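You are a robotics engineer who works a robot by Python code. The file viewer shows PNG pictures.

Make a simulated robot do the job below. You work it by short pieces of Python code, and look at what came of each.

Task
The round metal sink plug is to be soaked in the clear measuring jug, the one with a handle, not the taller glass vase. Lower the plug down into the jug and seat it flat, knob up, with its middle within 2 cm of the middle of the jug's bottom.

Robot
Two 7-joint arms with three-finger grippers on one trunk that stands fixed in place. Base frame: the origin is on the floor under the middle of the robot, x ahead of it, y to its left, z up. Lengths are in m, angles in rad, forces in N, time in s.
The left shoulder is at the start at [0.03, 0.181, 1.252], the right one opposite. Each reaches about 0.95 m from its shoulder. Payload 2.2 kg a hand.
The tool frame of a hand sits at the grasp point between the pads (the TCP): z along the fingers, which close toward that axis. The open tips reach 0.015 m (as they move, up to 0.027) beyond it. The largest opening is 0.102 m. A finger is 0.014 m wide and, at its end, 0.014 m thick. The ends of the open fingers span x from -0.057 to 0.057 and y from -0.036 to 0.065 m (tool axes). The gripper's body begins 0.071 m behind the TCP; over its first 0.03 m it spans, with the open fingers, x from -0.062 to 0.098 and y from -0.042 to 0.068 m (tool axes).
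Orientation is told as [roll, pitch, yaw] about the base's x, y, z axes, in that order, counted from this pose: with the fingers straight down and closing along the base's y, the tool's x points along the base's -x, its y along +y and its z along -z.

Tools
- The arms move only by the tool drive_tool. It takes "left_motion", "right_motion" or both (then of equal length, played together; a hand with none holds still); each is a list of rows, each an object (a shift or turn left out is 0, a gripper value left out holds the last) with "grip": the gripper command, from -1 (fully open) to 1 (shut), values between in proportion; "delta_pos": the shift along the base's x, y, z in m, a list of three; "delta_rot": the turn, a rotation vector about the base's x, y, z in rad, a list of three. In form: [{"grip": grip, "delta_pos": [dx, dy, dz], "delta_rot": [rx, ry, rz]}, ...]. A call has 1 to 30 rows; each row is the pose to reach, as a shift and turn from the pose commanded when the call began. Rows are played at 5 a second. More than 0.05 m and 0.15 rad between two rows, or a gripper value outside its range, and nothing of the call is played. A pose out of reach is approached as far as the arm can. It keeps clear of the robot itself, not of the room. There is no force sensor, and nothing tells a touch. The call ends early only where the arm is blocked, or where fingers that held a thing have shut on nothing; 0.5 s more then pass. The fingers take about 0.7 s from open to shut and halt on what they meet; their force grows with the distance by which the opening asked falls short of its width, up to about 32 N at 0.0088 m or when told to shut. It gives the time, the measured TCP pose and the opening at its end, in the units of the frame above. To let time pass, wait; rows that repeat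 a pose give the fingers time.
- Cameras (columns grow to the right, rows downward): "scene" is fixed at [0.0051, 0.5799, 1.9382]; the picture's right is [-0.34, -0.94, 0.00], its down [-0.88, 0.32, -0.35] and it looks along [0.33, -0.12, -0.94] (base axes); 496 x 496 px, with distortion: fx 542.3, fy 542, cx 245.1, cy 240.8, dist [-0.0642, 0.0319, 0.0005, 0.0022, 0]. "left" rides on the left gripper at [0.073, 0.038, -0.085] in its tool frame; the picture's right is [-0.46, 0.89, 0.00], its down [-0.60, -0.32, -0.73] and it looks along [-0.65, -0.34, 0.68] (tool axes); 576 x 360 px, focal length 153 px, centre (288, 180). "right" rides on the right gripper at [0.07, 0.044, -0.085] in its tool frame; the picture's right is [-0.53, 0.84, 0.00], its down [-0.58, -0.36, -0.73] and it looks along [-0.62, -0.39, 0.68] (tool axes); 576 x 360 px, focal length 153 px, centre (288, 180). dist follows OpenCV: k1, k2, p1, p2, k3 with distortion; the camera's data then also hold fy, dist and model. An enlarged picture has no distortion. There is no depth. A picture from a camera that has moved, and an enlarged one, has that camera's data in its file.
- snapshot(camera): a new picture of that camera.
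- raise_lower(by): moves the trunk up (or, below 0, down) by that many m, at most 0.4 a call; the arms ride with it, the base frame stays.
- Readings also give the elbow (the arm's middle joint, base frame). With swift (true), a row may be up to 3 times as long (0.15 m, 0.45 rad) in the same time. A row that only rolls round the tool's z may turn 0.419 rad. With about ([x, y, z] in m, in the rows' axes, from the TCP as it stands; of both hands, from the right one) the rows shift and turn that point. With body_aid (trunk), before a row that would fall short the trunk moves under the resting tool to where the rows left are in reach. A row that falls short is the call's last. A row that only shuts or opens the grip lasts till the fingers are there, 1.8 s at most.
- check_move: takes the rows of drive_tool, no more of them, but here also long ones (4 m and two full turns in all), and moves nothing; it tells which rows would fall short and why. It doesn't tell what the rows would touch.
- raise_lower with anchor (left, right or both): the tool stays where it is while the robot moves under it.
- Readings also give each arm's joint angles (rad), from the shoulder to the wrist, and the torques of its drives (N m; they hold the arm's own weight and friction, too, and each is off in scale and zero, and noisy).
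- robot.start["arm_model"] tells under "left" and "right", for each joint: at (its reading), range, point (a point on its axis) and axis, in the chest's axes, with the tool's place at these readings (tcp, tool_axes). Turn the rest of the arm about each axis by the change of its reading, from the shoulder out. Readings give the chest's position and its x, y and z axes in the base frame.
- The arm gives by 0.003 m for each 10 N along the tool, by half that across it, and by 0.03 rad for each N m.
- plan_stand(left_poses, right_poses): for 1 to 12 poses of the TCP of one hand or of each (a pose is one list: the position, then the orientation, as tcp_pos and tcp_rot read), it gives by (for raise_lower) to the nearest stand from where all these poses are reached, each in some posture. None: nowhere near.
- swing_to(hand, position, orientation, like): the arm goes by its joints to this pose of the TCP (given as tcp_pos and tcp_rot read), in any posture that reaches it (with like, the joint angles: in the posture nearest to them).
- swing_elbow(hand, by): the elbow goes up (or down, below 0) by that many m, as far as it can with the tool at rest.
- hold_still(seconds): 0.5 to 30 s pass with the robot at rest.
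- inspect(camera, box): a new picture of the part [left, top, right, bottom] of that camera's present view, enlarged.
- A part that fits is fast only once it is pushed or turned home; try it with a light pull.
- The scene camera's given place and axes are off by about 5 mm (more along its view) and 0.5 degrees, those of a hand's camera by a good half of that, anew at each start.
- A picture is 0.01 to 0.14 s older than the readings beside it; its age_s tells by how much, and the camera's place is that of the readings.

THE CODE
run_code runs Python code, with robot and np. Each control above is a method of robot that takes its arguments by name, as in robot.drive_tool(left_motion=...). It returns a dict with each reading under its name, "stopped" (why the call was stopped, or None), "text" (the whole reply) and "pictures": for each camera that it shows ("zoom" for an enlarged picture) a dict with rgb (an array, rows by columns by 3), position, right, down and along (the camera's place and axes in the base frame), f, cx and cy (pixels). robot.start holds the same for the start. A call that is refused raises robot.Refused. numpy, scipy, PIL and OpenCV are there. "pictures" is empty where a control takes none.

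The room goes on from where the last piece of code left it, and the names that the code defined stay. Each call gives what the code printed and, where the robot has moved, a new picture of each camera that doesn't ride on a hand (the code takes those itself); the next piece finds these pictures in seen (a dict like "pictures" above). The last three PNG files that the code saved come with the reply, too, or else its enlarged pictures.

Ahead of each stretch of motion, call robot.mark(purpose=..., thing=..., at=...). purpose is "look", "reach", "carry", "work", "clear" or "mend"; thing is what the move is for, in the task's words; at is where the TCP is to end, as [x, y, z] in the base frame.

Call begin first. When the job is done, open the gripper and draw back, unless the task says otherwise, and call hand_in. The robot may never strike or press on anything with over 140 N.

Request:
begin()

```text
The code runs in /workdir/runs/start0.
time_s: 0.0
left_tcp_pos: [0.4676, 0.5356, 1.2059]
left_tcp_rot: [-0.001, 0.002, -0.001]
left_opening: 0.0998
left_joint angles: [0.55, 0.326, 0.044, 1.435, -0.323, 1.166, -0.447]
left_joint torques: [-4.36, -20.28, -15.6, -7.4, 0.14, 0.01, 0.04]
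left_elbow: [0.1717, 0.3765, 1.5394]
right_tcp_pos: [0.4866, 0.0938, 1.1814]
right_tcp_rot: [-0.001, 0.002, 0.002]
right_opening: 0.0996
right_joint angles: [-0.602, 0.497, 0.405, 1.367, -0.323, 1.096, 0.782]
right_joint torques: [-4.75, -17.82, -15.19, -8.12, 0.14, -0.13, 0.11]
right_elbow: [0.2448, -0.1282, 1.5372]
trunk travel left (down, up): [-0.336, 0.204]
chest position: [0.0027, 0.0027, 1.2498]
chest axes: [[1.0, 0.0004, -0.0029], [-0.0004, 1.0, -0.002], [0.0029, 0.002, 1.0]]
at 0 s; pictures: scene
```

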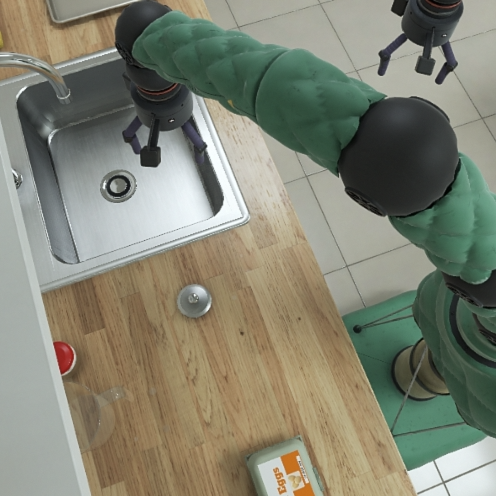

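```python
from PIL import Image
import json
print(robot.start.keys())
print(robot.start['text'])
print(robot.start['arm_model'])
def save(p,name,s=1):
    im=Image.fromarray(np.asarray(p['rgb']).astype(np.uint8))
    if s!=1: im=im.resize((int(im.width*s),int(im.height*s)),Image.LANCZOS)
    im.save(name)
S0=robot.start['pictures']['scene']
print({k:v for k,v in S0.items() if k!='rgb'})
save(S0,'s0.png',2)
L0=robot.snapshot(camera='left')['pictures']['left']
R0=robot.snapshot(camera='right')['pictures']['right']
save(L0,'l0.png',2);save(R0,'r0.png',2)
print({k:v for k,v in L0.items() if k!='rgb'})
```

```text
dict_keys(['stopped', 'text', 'time_s', 'left_tcp_pos', 'left_tcp_rot', 'left_opening', 'left_joint angles', 'left_joint torques', 'left_elbow', 'right_tcp_pos', 'right_tcp_rot', 'right_opening', 'right_joint angles', 'right_joint torques', 'right_elbow', 'trunk travel left (down, up)', 'chest position', 'chest axes', 'pictures', 'arm_model'])
time_s: 0.0
left_tcp_pos: [0.4676, 0.5356, 1.2059]
left_tcp_rot: [-0.001, 0.002, -0.001]
left_opening: 0.0998
left_joint angles: [0.55, 0.326, 0.044, 1.435, -0.323, 1.166, -0.447]
left_joint torques: [-4.36, -20.28, -15.6, -7.4, 0.14, 0.01, 0.04]
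left_elbow: [0.1717, 0.3765, 1.5394]
right_tcp_pos: [0.4866, 0.0938, 1.1814]
right_tcp_rot: [-0.001, 0.002, 0.002]
right_opening: 0.0996
right_joint angles: [-0.602, 0.497, 0.405, 1.367, -0.323, 1.096, 0.782]
right_joint torques: [-4.75, -17.82, -15.19, -8.12, 0.14, -0.13, 0.11]
right_elbow: [0.2448, -0.1282, 1.5372]
trunk travel left (down, up): [-0.336, 0.204]
chest position: [0.0027, 0.0027, 1.2498]
chest axes: [[1.0, 0.0004, -0.0029], [-0.0004, 1.0, -0.002], [0.0029, 0.002, 1.0]]
{'left': {'at': [0.54978, 0.32568, 0.04416, 1.43449, -0.32341, 1.16623, -0.44733], 'range': [[-2.25147, 2.25147], [-1.46608, 2.05949], [-0.45379, 1.65806], [0.03491, 2.56563], [-2.86234, 2.86234], [-2.00713, 2.00713], [-3.00197, 3.00197]], 'point': [[0.0268, 0.1216, -0.1557], [0.0264, 0.1788, 0.0018], [0.077, 0.2687, 0.158], [0.1645, 0.3742, 0.291], [0.2638, 0.4352, 0.2813], [0.459, 0.529, 0.19], [0.4593, 0.5292, 0.12]], 'axis': [[-0.0027, 0.341, 0.9401], [-0.5217, 0.8015, -0.2923], [-0.5217, 0.8015, -0.2923], [-0.5217, 0.8015, -0.2923], [-0.8306, -0.399, 0.3885], [-0.4328, 0.9015, 0.0005], [-0.0048, -0.0029, 1.0]], 'slides': [False, False, False, False, False, False, False], 'tcp': [0.4601, 0.5297, -0.0385], 'tool_axes': [[-1.0, -0.0003, -0.0048], [-0.0004, 1.0, 0.0029], [0.0048, 0.0029, -1.0]]}, 'right': {'at': [-0.60196, 0.49742, 0.40422, 1.36694, -0.32341, 1.09659, 0.78226], 'range': [[-2.25147, 2.25147], [-1.46608, 2.05949], [-0.45379, 1.65806], [0.03491, 2.56563], [-2.86234, 2.86234], [-2.00713, 2.00713], [-3.00197, 3.00197]], 'point': [[0.0268, -0.126, -0.1562], [0.0264, -0.1837, 0.0011], [0.0995, -0.193, 0.1731], [0.2396, -0.1321, 0.2878], [0.3297, -0.0597, 0.2701], [0.4784, 0.0881, 0.1639], [0.4787, 0.0883, 0.0939]], 'axis': [[0.0027, 0.3448, -0.9387], [-0.5671, 0.7737, 0.2825], [-0.5671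, 0.7737, 0.2825], [-0.5671, 0.7737, 0.2825], [0.6329, 0.6288, -0.4517], [-0.7052, 0.709, -0.0011], [0.0047, 0.0031, -1.0]], 'slides': [False, False, False, False, False, False, False], 'tcp': [0.4795, 0.0888, -0.0646], 'tool_axes': [[-1.0, -0.0005, -0.0047], [-0.0005, 1.0, 0.0031], [0.0047, 0.0031, -1.0]]}}
{'position': array([0.0051, 0.5799, 1.9382]), 'right': array([-0.3438, -0.9391,  0.    ]), 'down': array([-0.8801,  0.3222, -0.3487]), 'along': array([ 0.3275, -0.1199, -0.9372]), 'f': 542.3, 'cx': 245.1, 'cy': 240.8, 'fy': 542.0, 'dist': array([-0.0642,  0.0319,  0.0005,  0.0022,  0.    ]), 'model': 'radial', 'age_s': 0.041}
{'position': array([0.3944, 0.5736, 1.2904]), 'right': array([ 0.4659,  0.8849, -0.0011]), 'down': array([ 0.6041, -0.3172,  0.7311]), 'along': array([ 0.6465, -0.3413, -0.6823]), 'f': 152.6, 'cx': 288.0, 'cy': 180.0, 'age_s': 0.02}
at 0 s; pictures: s0.png, l0.png, r0.png
```

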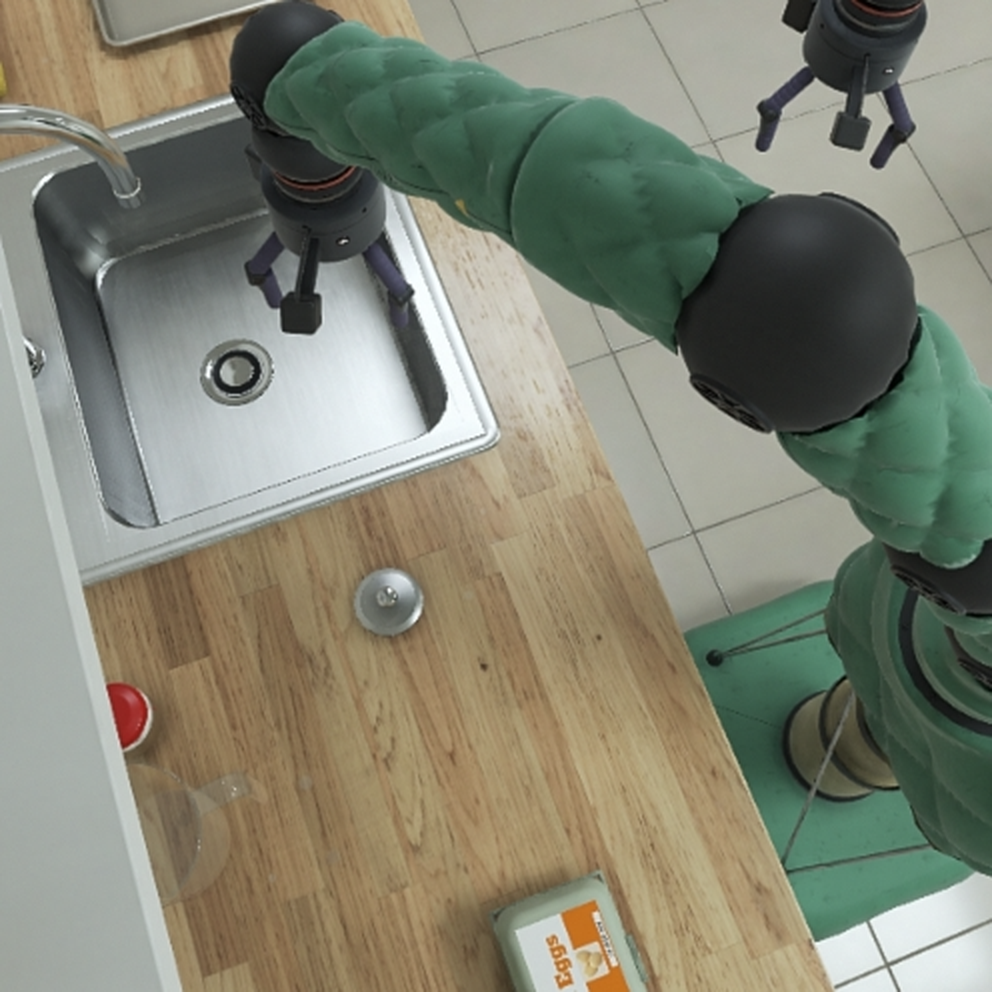

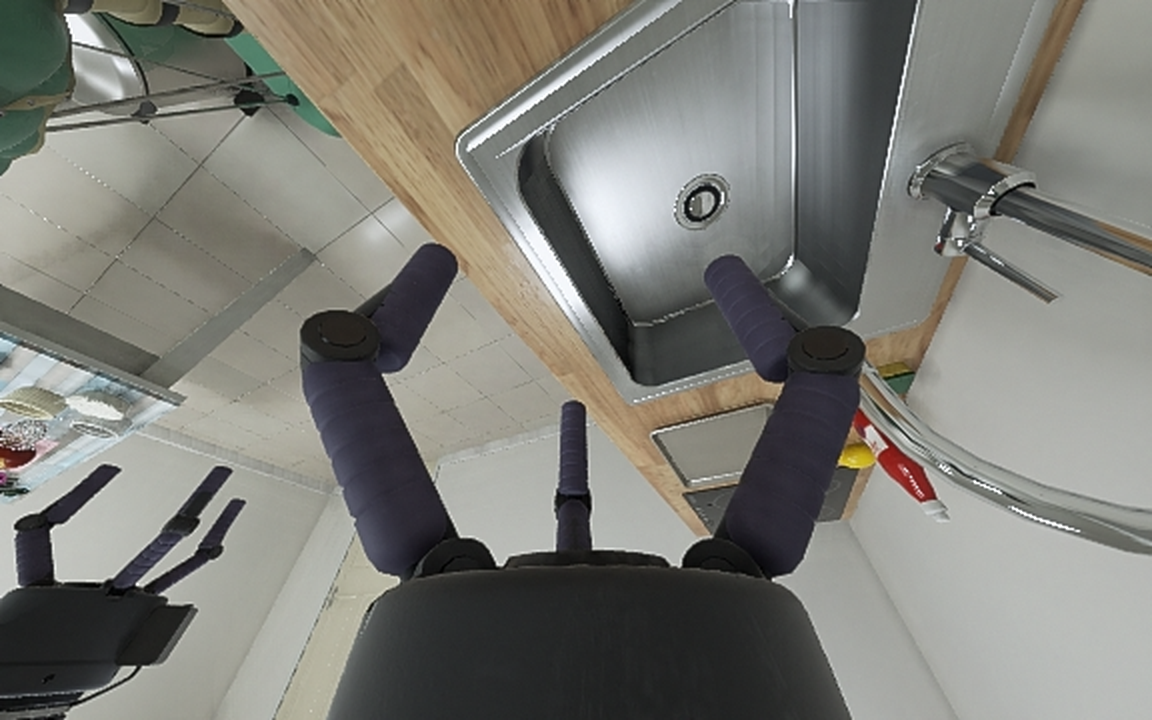

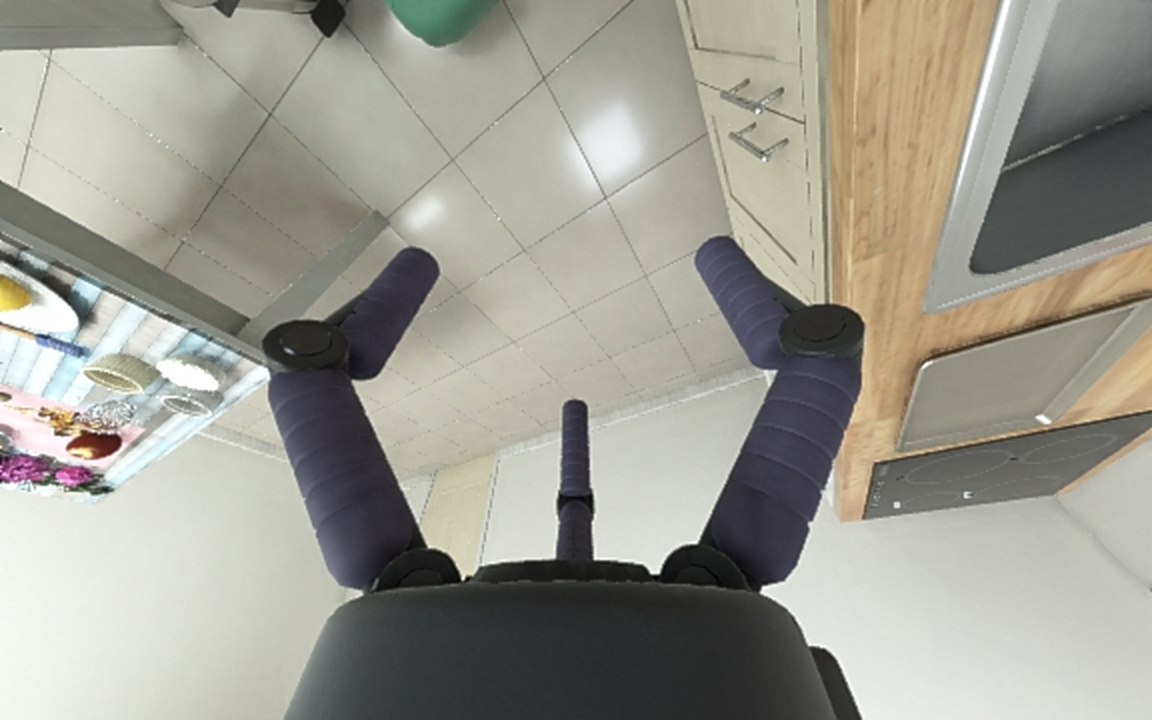

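```python
import cv2
def ray(p,u,v):
    if 'dist' in p and p.get('dist') is not None and np.any(p['dist']):
        K=np.array([[p['f'],0,p['cx']],[0,p.get('fy',p['f']),p['cy']],[0,0,1]])
        x,y=cv2.undistortPoints(np.array([[[u,v]]],float),K,np.array(p['dist']))[0,0]
    else:
        x=(u-p['cx'])/p['f'];y=(v-p['cy'])/p.get('fy',p['f'])
    d=x*np.array(p['right'])+y*np.array(p['down'])+np.array(p['along'])
    return np.array(p['position']),d/np.linalg.norm(d)
def onz(p,u,v,z):
    o,d=ray(p,u,v);return o+d*(z-o[2])/d[2]
def proj(p,X):
    X=np.atleast_2d(X)-np.array(p['position'])
    c=np.stack([X@p['right'],X@p['down'],X@p['along']],1)
    K=np.array([[p['f'],0,p['cx']],[0,p.get('fy',p['f']),p['cy']],[0,0,1]])
    D=np.array(p['dist']) if p.get('dist') is not None else np.zeros(5)
    return cv2.projectPoints(c,np.zeros(3),np.zeros(3),K,D)[0][:,0]
def tri(rays):
    A=np.zeros((3,3));b=np.zeros(3)
    for o,d in rays:
        M=np.eye(3)-np.outer(d,d);A+=M;b+=M@o
    X=np.linalg.solve(A,b)
    return X,[np.linalg.norm(np.cross(X-o,d)) for o,d in rays]
np.set_printoptions(precision=4,suppress=True)
Zp=robot.inspect(camera='scene',box=[160,265,230,335])['pictures']['zoom']
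Zj=robot.inspect(camera='scene',box=[30,330,160,460])['pictures']['zoom']
save(Zp,'zp.png',2);save(Zj,'zj.png',2)
for z in (Zp,Zj): print({k:v for k,v in z.items() if k!='rgb'},z['rgb'].shape)
print('drain',tri([ray(S0,118.3,186),ray(L0,351,100.5)]))
print('sink corner',tri([ray(S0,248,221),ray(L0,228,71)]))
```

```text
{'position': array([0.0051, 0.5799, 1.9382]), 'right': array([-0.3438, -0.9391,  0.    ]), 'down': array([-0.8801,  0.3222, -0.3487]), 'along': array([ 0.3275, -0.1199, -0.9372]), 'f': 3821.1, 'cx': 602.5, 'cy': -171.0, 'age_s': 0.041} (496, 496, 3)
{'position': array([0.0051, 0.5799, 1.9382]), 'right': array([-0.3438, -0.9391,  0.    ]), 'down': array([-0.8801,  0.3222, -0.3487]), 'along': array([ 0.3275, -0.1199, -0.9372]), 'f': 2004.3, 'cx': 812.0, 'cy': -330.7, 'age_s': 0.041} (496, 496, 3)
drain (array([0.6602, 0.6696, 0.7514]), [np.float64(0.0001523739303438536), np.float64(0.00015237393034388757)])
sink corner (array([0.4042, 0.4271, 0.9079]), [np.float64(0.0005311180532515603), np.float64(0.0005311180532515601)])
at 0 s; pictures: zp.png, zj.png
```

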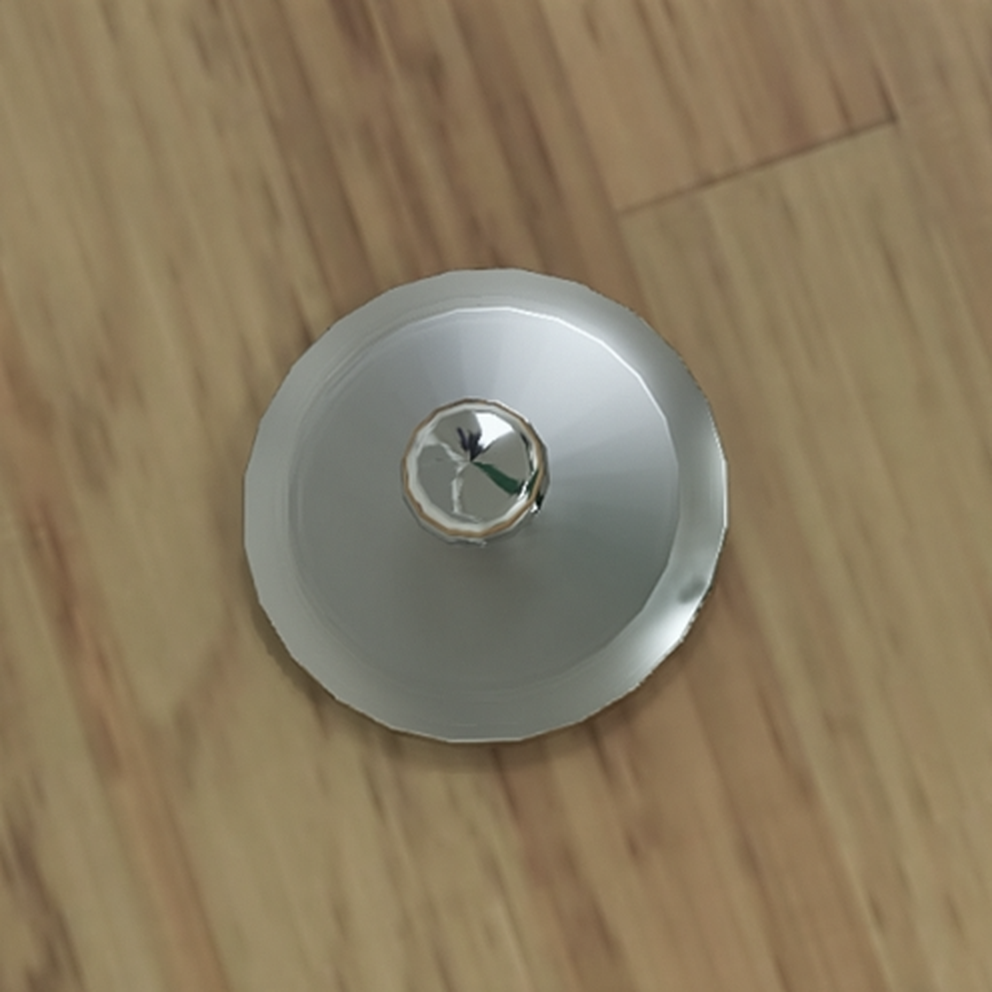

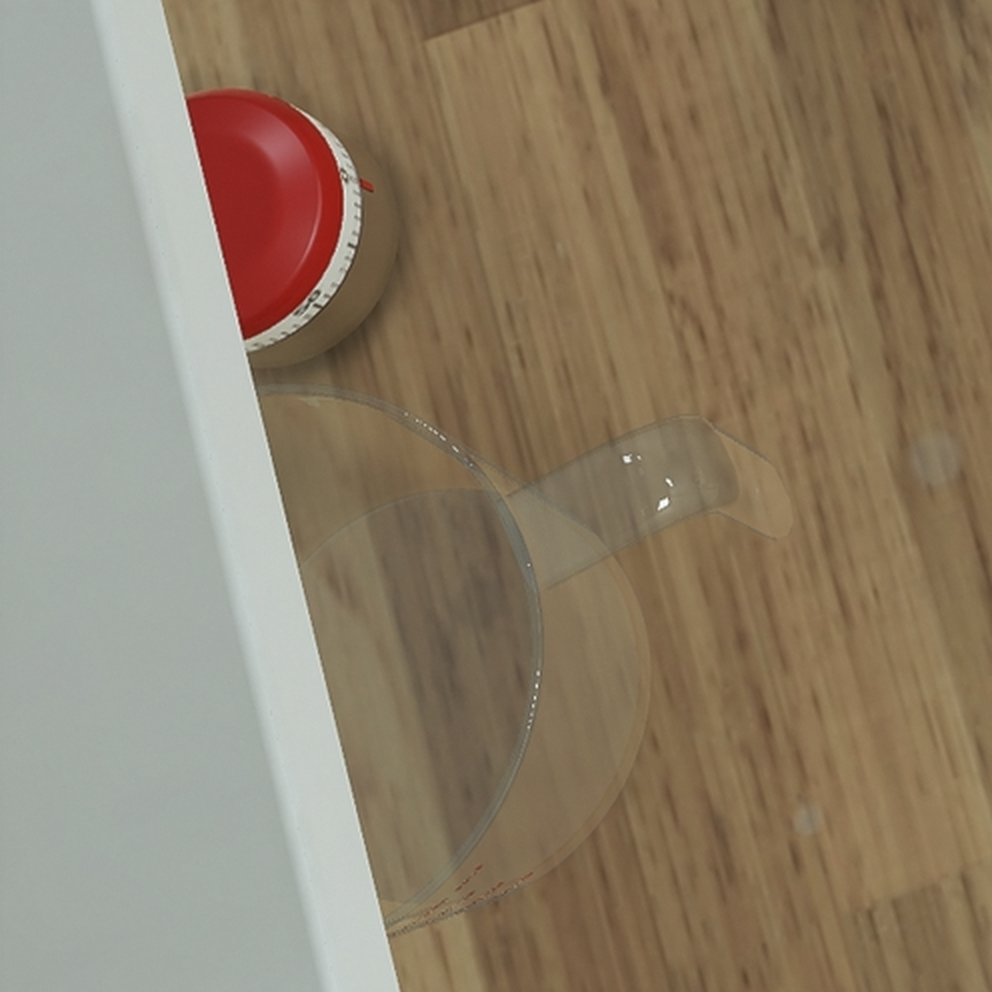

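```python
zc=0.902
print('plug disc',onz(Zp,486/2,505/2,zc+.008), 'edges',onz(Zp,243/2,505/2,zc+.008),onz(Zp,729/2,505/2,zc+.008))
for h in (.02,.03,.04): print('knob',onz(Zp,473/2,463/2,zc+h), np.linalg.norm(onz(Zp,401/2,470/2,zc+h)-onz(Zp,549/2,470/2,zc+h)))
def circ(P):
    P=np.array(P)[:,:2];A=np.c_[2*P,np.ones(len(P))];s=np.linalg.lstsq(A,(P**2).sum(1),rcond=None)[0]
    r=np.sqrt(s[2]+s[0]**2+s[1]**2);return s[:2],r,np.abs(np.linalg.norm(P-s[:2],axis=1)-r).max()
bot=[(303,562),(350,518),(420,490),(560,510),(610,560),(645,630),(648,700),(620,785),(560,860)]
rim=[(260,388),(330,388),(410,412),(470,460),(515,530),(540,620),(535,710),(505,800),(455,875),(395,925)]
print('bottom',circ([onz(Zj,u/2,v/2,zc+.003) for u,v in bot]))
for h in (.10,.12,.14,.16): print('rim',h,circ([onz(Zj,u/2,v/2,zc+h) for u,v in rim]))
print('timer',onz(Zj,230/2,215/2,zc+.05))
for z in (1.3,1.4,1.5,1.6): print('cab',onz(S0,0,115,z),onz(S0,42,293,z),onz(S0,91,495,z))
print('counter edge',onz(S0,205,0,zc),onz(S0,325,280,zc),onz(S0,416,495,zc))
print('eggs',onz(S0,246,457,zc+.05),onz(S0,300,436,zc+.05))
print('tap spout',onz(S0,65,100,1.1),onz(S0,65,100,1.15),'tap base',onz(L0,472,86,zc+.005))
print('wall',onz(L0,541,0,zc),onz(L0,470,165,zc))
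Z1=robot.inspect(camera='scene',box=[0,0,248,248])['pictures']['zoom'];save(Z1,'z1.png',2)
Z2=robot.inspect(camera='scene',box=[0,248,248,496])['pictures']['zoom'];save(Z2,'z2.png',2)
Z3=robot.inspect(camera='scene',box=[100,50,230,180])['pictures']['zoom'];save(Z3,'z3.png',2)
```

```text
plug disc [0.2815 0.5843 0.91  ] edges [0.293  0.6157 0.91  ] [0.27   0.5528 0.91  ]
knob [0.2844 0.5841 0.922 ] 0.020201114405028368
knob [0.2817 0.584  0.932 ] 0.020002323670871288
knob [0.2789 0.584  0.942 ] 0.019803532936714417
bottom (array([0.1334, 0.8396]), np.float64(0.04939335587407106), np.float64(0.0005599507549808175))
rim 0.1 (array([0.1393, 0.8534]), np.float64(0.06282346294312742), np.float64(0.0005235275223774705))
rim 0.12 (array([0.1364, 0.8476]), np.float64(0.06148136802873288), np.float64(0.0005123434266128823))
rim 0.14 (array([0.1335, 0.8417]), np.float64(0.06013927311432102), np.float64(0.0005011593308675358))
rim 0.16 (array([0.1307, 0.8359]), np.float64(0.05879717819991991), np.float64(0.0004899752351089359))
timer [0.2529 0.8496 0.952 ]
cab [0.5231 0.7564 1.3   ] [0.2497 0.7555 1.3   ] [0.0092 0.757  1.3   ]
cab [0.4419 0.7287 1.4   ] [0.2114 0.728  1.4   ] [0.0086 0.7292 1.4   ]
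cab [0.3607 0.7011 1.5   ] [0.173  0.7005 1.5   ] [0.0079 0.7015 1.5   ]
cab [0.2796 0.6734 1.6   ] [0.1347 0.673  1.6   ] [0.0073 0.6737 1.6   ]
counter edge [1.0006 0.322  0.902 ] [0.2345 0.3269 0.902 ] [-0.1842  0.3297  0.902 ]
eggs [-0.0198  0.5877  0.952 ] [-0.0198  0.4886  0.952 ]
tap spout [0.6742 0.6904 1.1   ] [0.6342 0.6838 1.15  ] tap base [0.6771 0.885  0.907 ]
wall [0.5718 0.9503 0.902 ] [0.9819 0.9568 0.902 ]
at 0 s; pictures: z1.png, z2.png, z3.png
```

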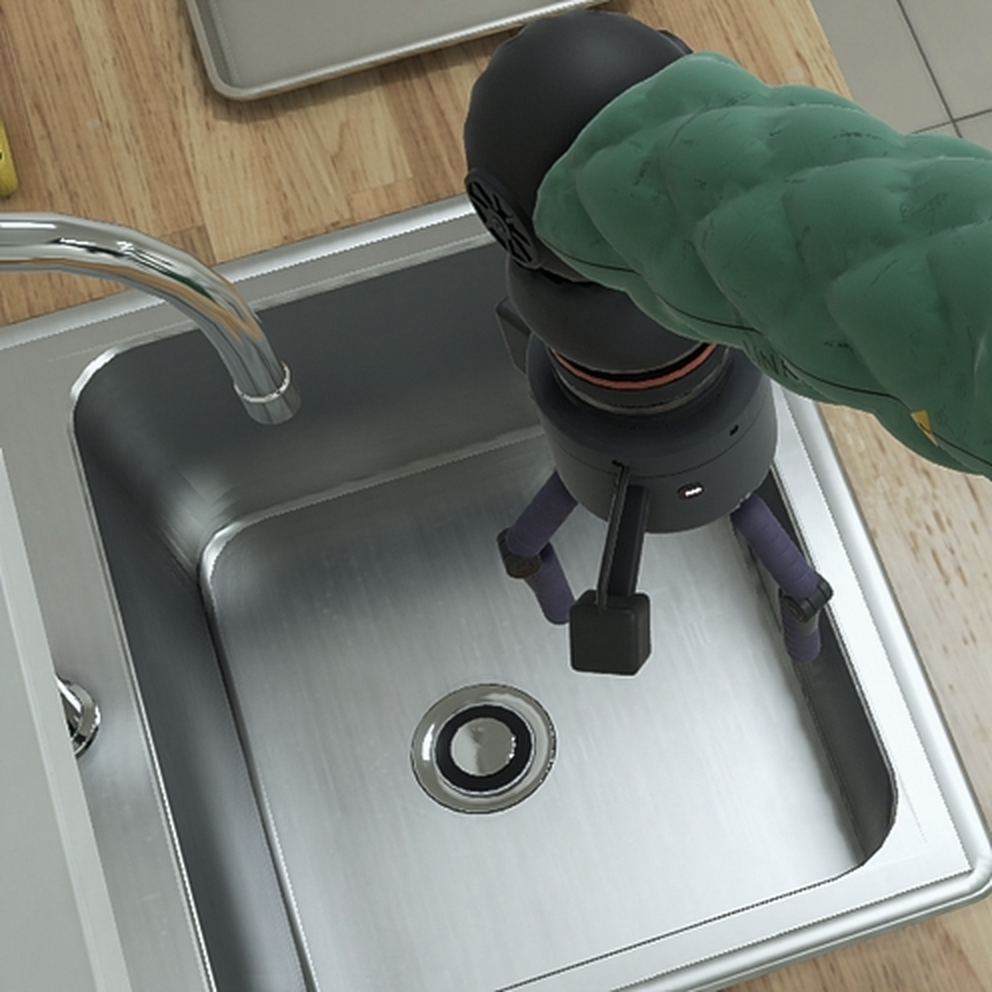

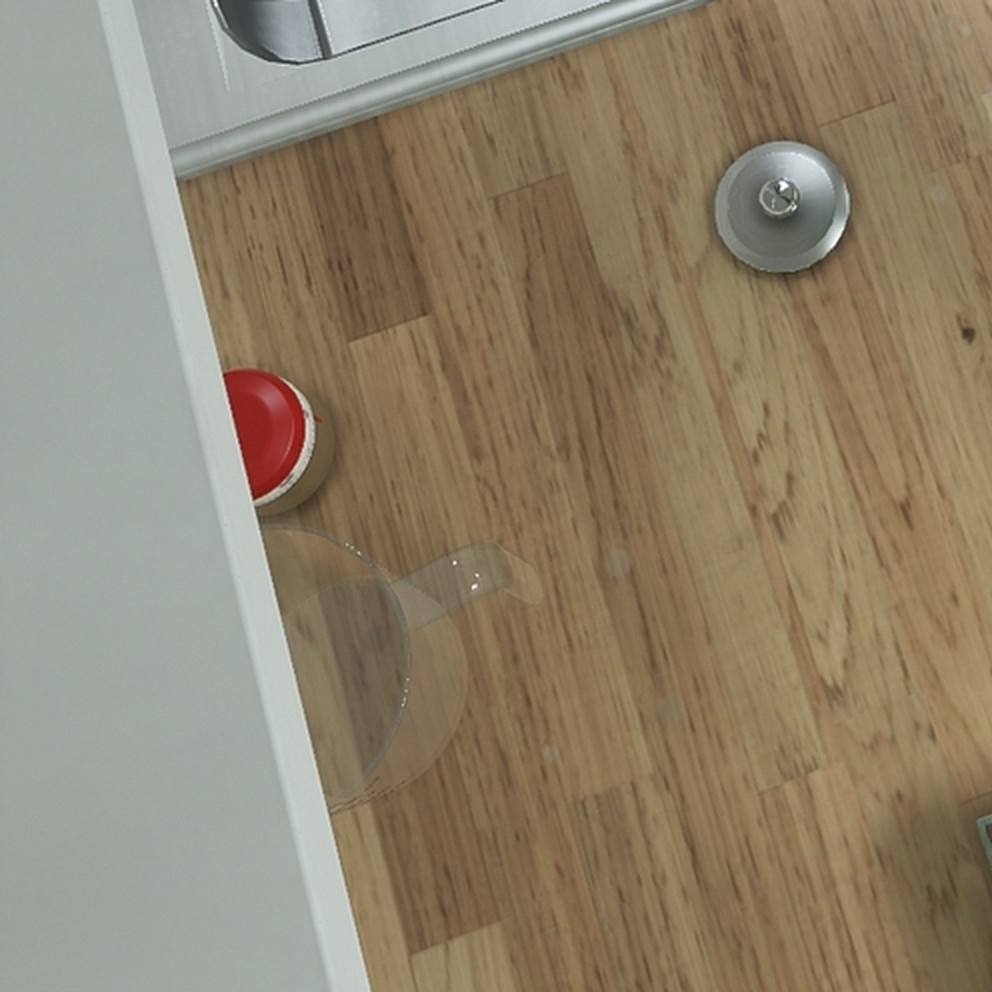

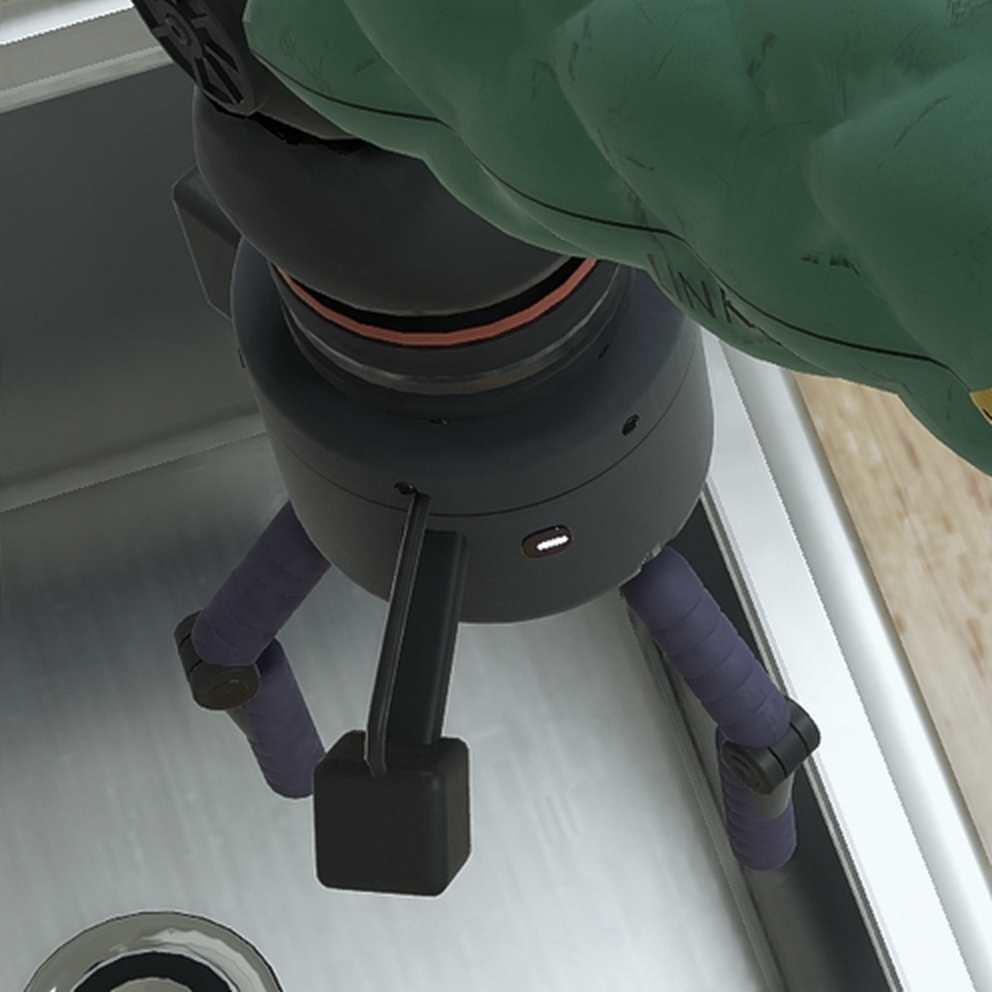

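```python
Z4=robot.inspect(camera='scene',box=[370,0,470,100])['pictures']['zoom'];save(Z4,'z4.png',2)
Z5=robot.inspect(camera='left',box=[0,220,200,360])['pictures']['zoom'];save(Z5,'z5.png',2)
Z6=robot.inspect(camera='scene',box=[55,372,140,457])['pictures']['zoom']
a=Z6['rgb'].astype(float);a=np.clip((a-70)*2.6,0,255);Image.fromarray(a.astype(np.uint8)).resize((992,992),Image.LANCZOS).save('z6.png')
from scipy.spatial.transform import Rotation as Rot
R0t=np.diag([-1.,1,-1])
def Rtool(rpy): return Rot.from_euler('xyz',rpy).as_matrix()@R0t
def rpy_of(R): return Rot.from_matrix(R@R0t.T).as_euler('xyz')
# points in the plane of the camera's bracket
def inplane(p,u,v,tcp,rpy,camxy):
    R=Rtool(rpy);e=np.array([*camxy,0.]);e/=np.linalg.norm(e);n=R@np.cross([0,0,1],e)
    o,d=ray(p,u,v);t=((np.array(tcp)-o)@n)/(d@n);X=R.T@(o+t*d-tcp);return X@e,X[2],d@n
st=robot.start
print(proj(Z3,L0['position'])*2, proj(Z4,R0['position'])*2,proj(Z5,R0['position'])*2,proj(Z5,st['right_tcp_pos'])*2)
print(inplane(Z3,440/2,540/2,st['left_tcp_pos'],st['left_tcp_rot'],(.073,.038)))
```

```text
[[397.5738 792.3145]] [[539.7375 640.5159]] [[-151.5741  370.9496]] [[475.6018 132.1257]]
(np.float64(0.033631440250165914), np.float64(-0.09165899123589437), np.float64(0.22750490847066196))
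at 0 s; pictures: z4.png, z5.png, z6.png
```

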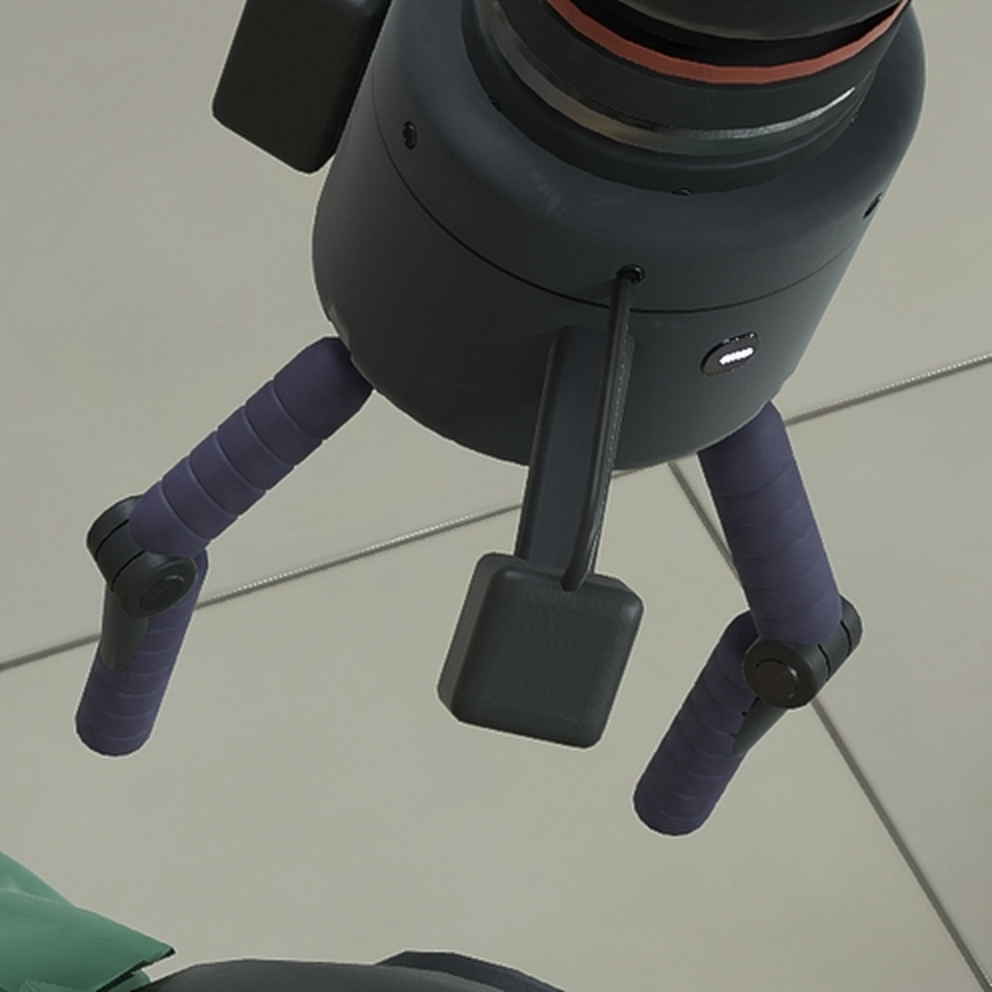

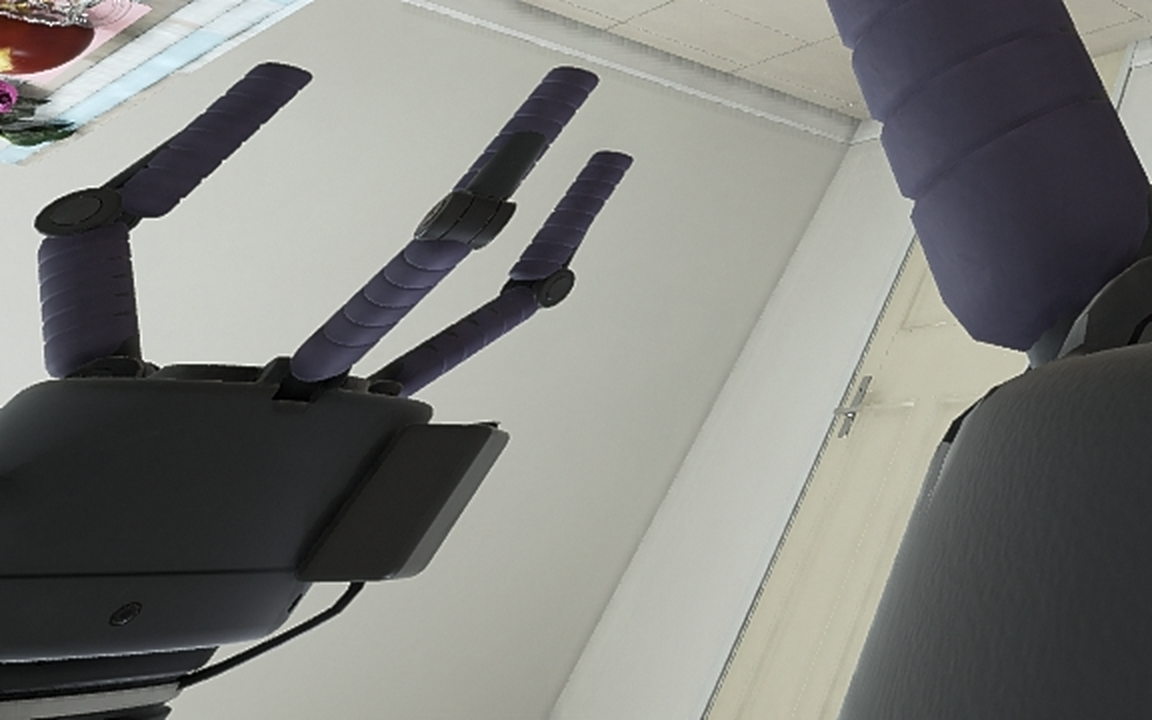

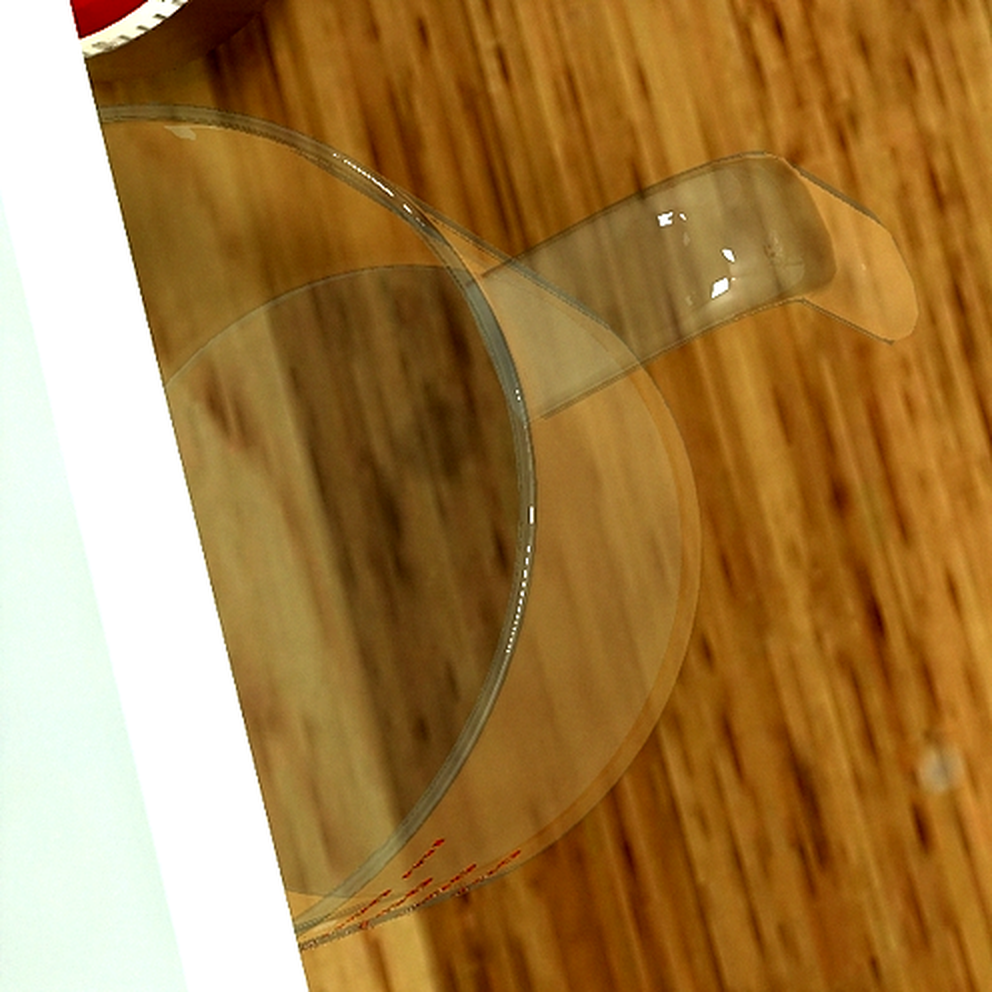

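```python
from scipy.spatial.transform import Slerp
cmd={'p':np.array(st['left_tcp_pos']),'R':Rtool(st['left_tcp_rot'])}
def ori(yaw,tilt=0,lean_az=0):
    # wrist leans by tilt (deg) toward base azimuth lean_az
    a=np.radians(lean_az);ax=np.array([-np.sin(a),np.cos(a),0])
    return Rot.from_rotvec(ax*np.radians(tilt)).as_matrix()@Rot.from_euler('z',yaw,degrees=True).as_matrix()@R0t
def mkrows(poses,grips=None):
    rows=[]
    for i,(p,R) in enumerate(poses):
        r={'delta_pos':(np.array(p)-cmd['p']).tolist(),'delta_rot':Rot.from_matrix(R@cmd['R'].T).as_rotvec().tolist()}
        if grips is not None: r['grip']=float(grips[i])
        rows.append(r)
    return rows
def ease(n):
    t=np.arange(1,n+1)/n;return 0.7*(0.5-0.5*np.cos(np.pi*t))+0.3*t
def line(p,R,n):
    sl=Slerp([0,1],Rot.from_matrix([cmd['R'],R]))
    return [(cmd['p']+(np.array(p)-cmd['p'])*s,sl(min(s,1)).as_matrix()) for s in ease(n)]
def go(poses,grips=None):
    global last
    last=robot.drive_tool(left_motion=mkrows(poses,grips))
    print(last['text'])
    if last['stopped'] is None: cmd['p'],cmd['R']=np.array(poses[-1][0]),poses[-1][1]
    return last
P=line([0.37,0.56,1.19],ori(70,17,-125),14)
c=robot.check_move(left_motion=mkrows(P));print(c['text'],c.keys())
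```

```text
every row is in reach dict_keys(['stopped', 'text', 'every row is in reach', 'pictures'])
at 0 s; pictures: scene
```

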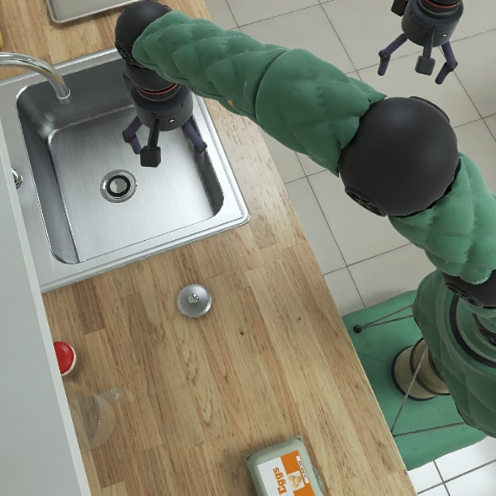

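```python
robot.mark(purpose='reach',thing='round metal sink plug',at=[0.37,0.56,1.19])
go(P);r1=last
L1=robot.snapshot(camera='left')['pictures']['left'];save(L1,'l1.png',2)
```

```text
time_s: 3.5
left_tcp_pos: [0.3691, 0.5584, 1.1908]
left_tcp_rot: [-0.075, -0.288, 1.235]
left_opening: 0.0998
left_joint angles: [0.689, -0.063, 0.218, 1.836, -0.536, 0.686, 0.843]
left_joint torques: [-3.04, -14.25, -14.35, -7.91, -0.05, -0.26, 0.06]
left_elbow: [0.0714, 0.3394, 1.5848]
right_tcp_pos: [0.4863, 0.0936, 1.1818]
right_tcp_rot: [-0.003, 0.002, 0.002]
right_opening: 0.0996
right_joint angles: [-0.602, 0.499, 0.403, 1.365, -0.323, 1.1, 0.782]
right_joint torques: [-5.07, -17.86, -15.0, -7.94, 0.18, -0.09, 0.14]
right_elbow: [0.2448, -0.1282, 1.5372]
left joints allow a turn about the tool's z of: [3.84, -2.094]
trunk travel left (down, up): [-0.336, 0.204]
chest position: [0.0022, 0.0025, 1.2498]
chest axes: [[1.0, 0.0, -0.0025], [0.0, 1.0, -0.0019], [0.0025, 0.0019, 1.0]]
at 4 s; pictures: scene, l1.png
```

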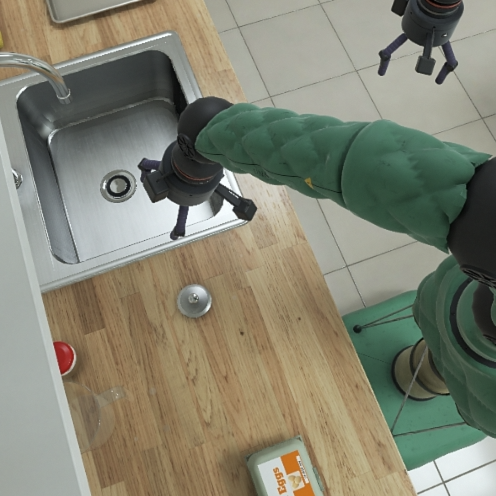

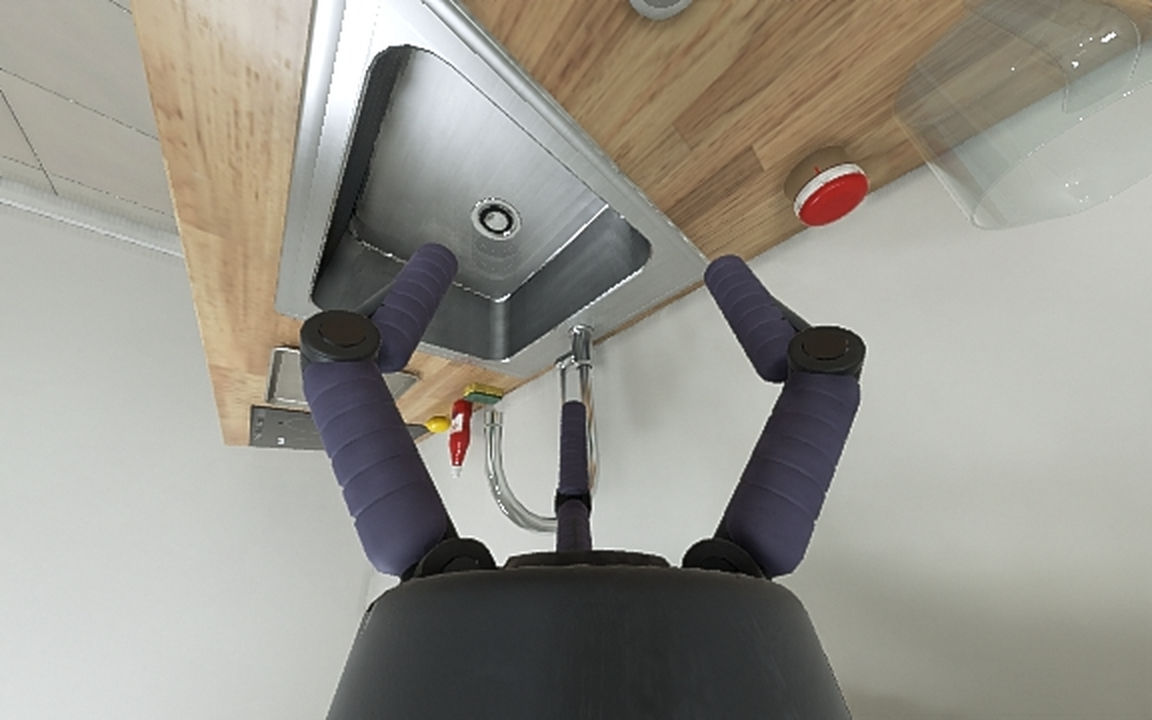

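```python
def ony(p,u,v,y):
    o,d=ray(p,u,v);return o+d*(y-o[1])/d[1]
for u in (430,480,530,575): print(ony(L1,u,359,0.95),ony(L1,u,359,0.72))
print('wall base',[onz(L1,u,v,zc) for u,v in ((300,172),(380,126),(460,83))])
J1=robot.inspect(camera='left',box=[384,0,576,120])['pictures']['zoom'];save(J1,'j1.png',2)
H1=robot.inspect(camera='scene',box=[130,120,265,255])['pictures']['zoom'];save(H1,'h1.png',2)
P1=robot.inspect(camera='left',box=[282,0,378,60])['pictures']['zoom'];save(P1,'p1.png',2)
print('drain',tri([ray(S0,118.3,186),ray(L0,351,100.5),ray(L1,247.5,108.5)]))
```

```text
[0.4191 0.95   1.442 ] [0.3577 0.72   1.3463]
[0.3472 0.95   1.4227] [0.3215 0.72   1.3366]
[0.2918 0.95   1.4078] [0.2935 0.72   1.3291]
[0.2517 0.95   1.3971] [0.2733 0.72   1.3237]
wall base [array([0.6986, 0.972 , 0.902 ]), array([0.3412, 0.961 , 0.902 ]), array([0.1595, 0.9662, 0.902 ])]
drain (array([0.6647, 0.6702, 0.7435]), [np.float64(5.6755005290872735e-05), np.float64(0.0010061941111458735), np.float64(0.001024440931424589)])
at 4 s; pictures: j1.png, h1.png, p1.png
```

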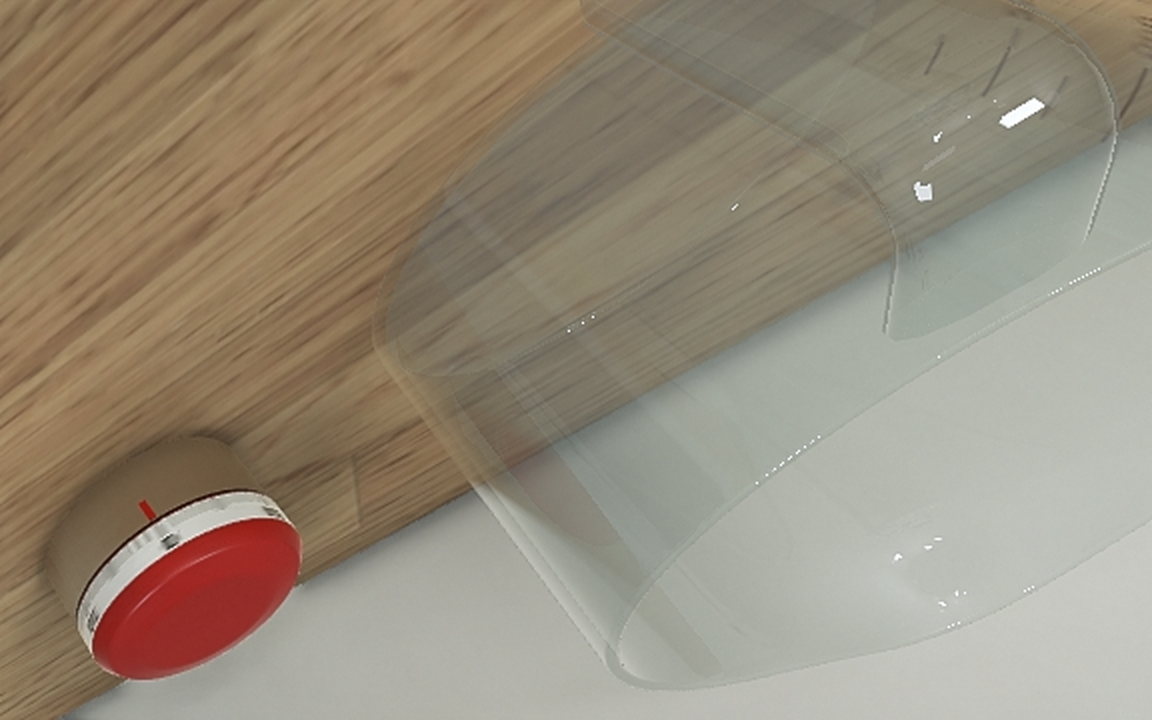

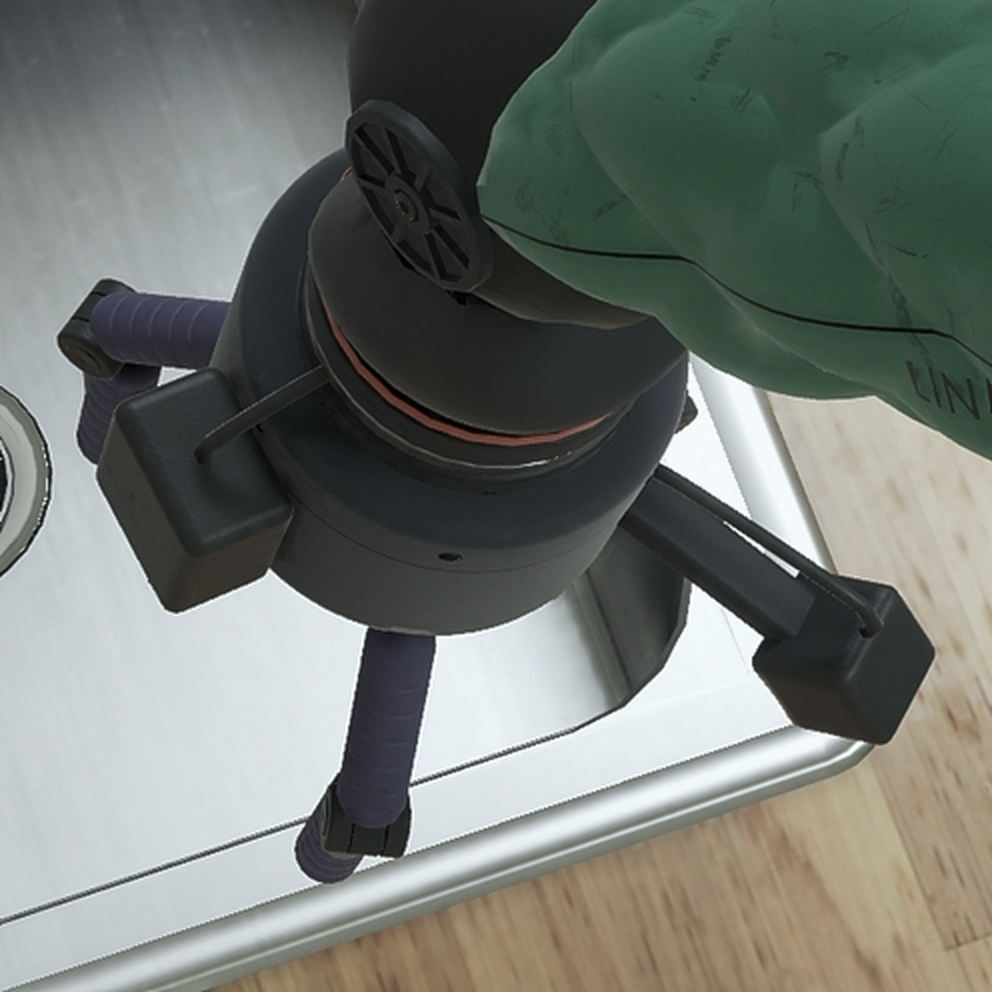

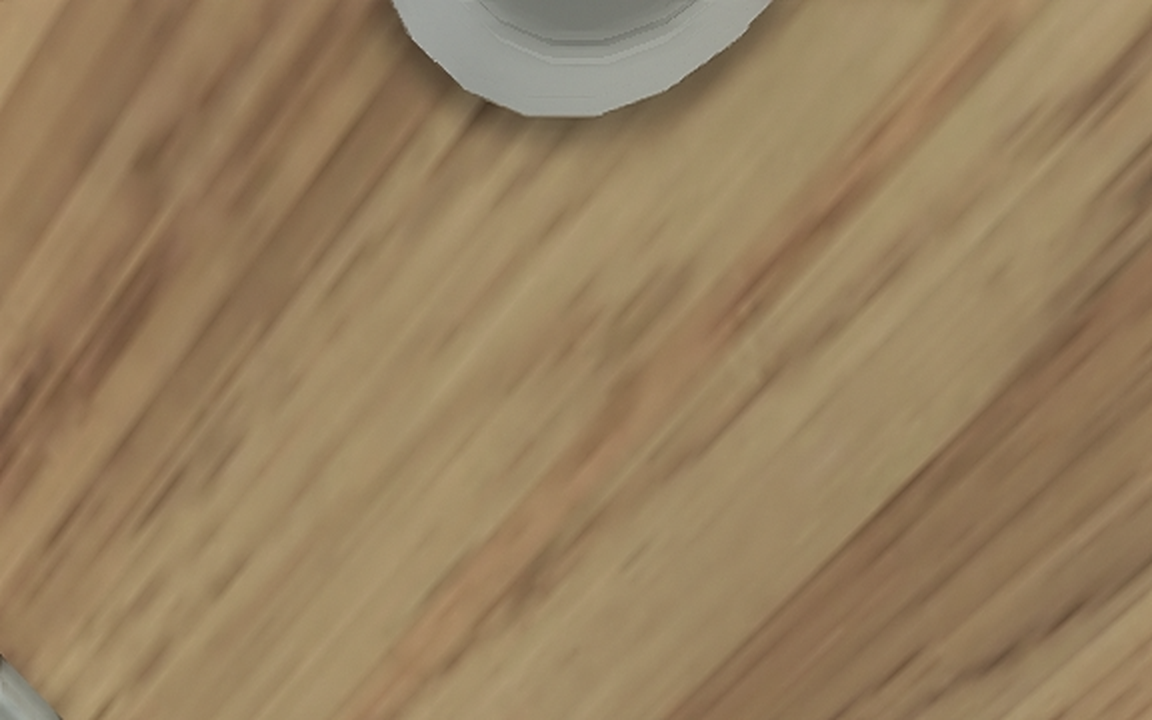

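```python
from scipy.optimize import least_squares
rimS=[(105,113),(200,114),(270,130),(340,158),(405,205),(455,262),(495,335),(520,410),(531,500),(525,580),(508,660),(470,750),(420,822),(360,882)]
rimL=[(1140,248),(1075,282),(940,357),(790,460),(700,535),(640,600),(615,655),(650,686),(730,684)]
for z in (1.02,1.03,1.04,1.05,1.06):
    print(z,circ([onz(Z6,u/2,v/2,z) for u,v in rimS]),circ([onz(J1,u/2,v/2,z) for u,v in rimL]))
def ortho(p,z,x0,x1,y0,y1,res):
    xs=np.arange(x0,x1,res);ys=np.arange(y1,y0,-res);X,Y=np.meshgrid(xs,ys)
    uv=proj(p,np.stack([X.ravel(),Y.ravel(),np.full(X.size,z)],1)).astype(np.float32)-0.5
    return cv2.remap(p['rgb'],uv[:,0].reshape(X.shape),uv[:,1].reshape(X.shape),cv2.INTER_CUBIC)
A=ortho(Z2,0.9,0.05,0.45,0.55,0.98,0.0006);B=ortho(L1,0.9,0.05,0.45,0.55,0.98,0.0006)
Image.fromarray(np.hstack([A,B])).save('o.png')
print('timer mark',tri([ray(Zj,367/2,186/2),ray(J1,147/2,510/2)]))
```

```text
1.02 (array([0.1368, 0.8477]), np.float64(0.060758189458765446), np.float64(0.0003516930947283295)) (array([0.0978, 0.9168]), np.float64(0.07214506456198944), np.float64(0.0007677257445311836))
1.03 (array([0.1354, 0.8448]), np.float64(0.06009647970644489), np.float64(0.0003478628497395955)) (array([0.1064, 0.898 ]), np.float64(0.0689932487226748), np.float64(0.0007341859566510206))
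1.04 (array([0.1339, 0.8419]), np.float64(0.05943476995411394), np.float64(0.0003440326047537551)) (array([0.115 , 0.8791]), np.float64(0.0658414328833611), np.float64(0.0007006461687687898))
1.05 (array([0.1325, 0.839 ]), np.float64(0.05877306020179114), np.float64(0.0003402023597611492)) (array([0.1236, 0.8603]), np.float64(0.06268961704403608), np.float64(0.0006671063808967731))
1.06 (array([0.1311, 0.836 ]), np.float64(0.05811135044946436), np.float64(0.0003363721147737683)) (array([0.1323, 0.8415]), np.float64(0.059537801204714746), np.float64(0.0006335665930213424))
timer mark (array([0.2516, 0.8188, 0.9476]), [np.float64(0.0023872871179839417), np.float64(0.0023872871179839283)])
at 4 s; pictures: o.png
```

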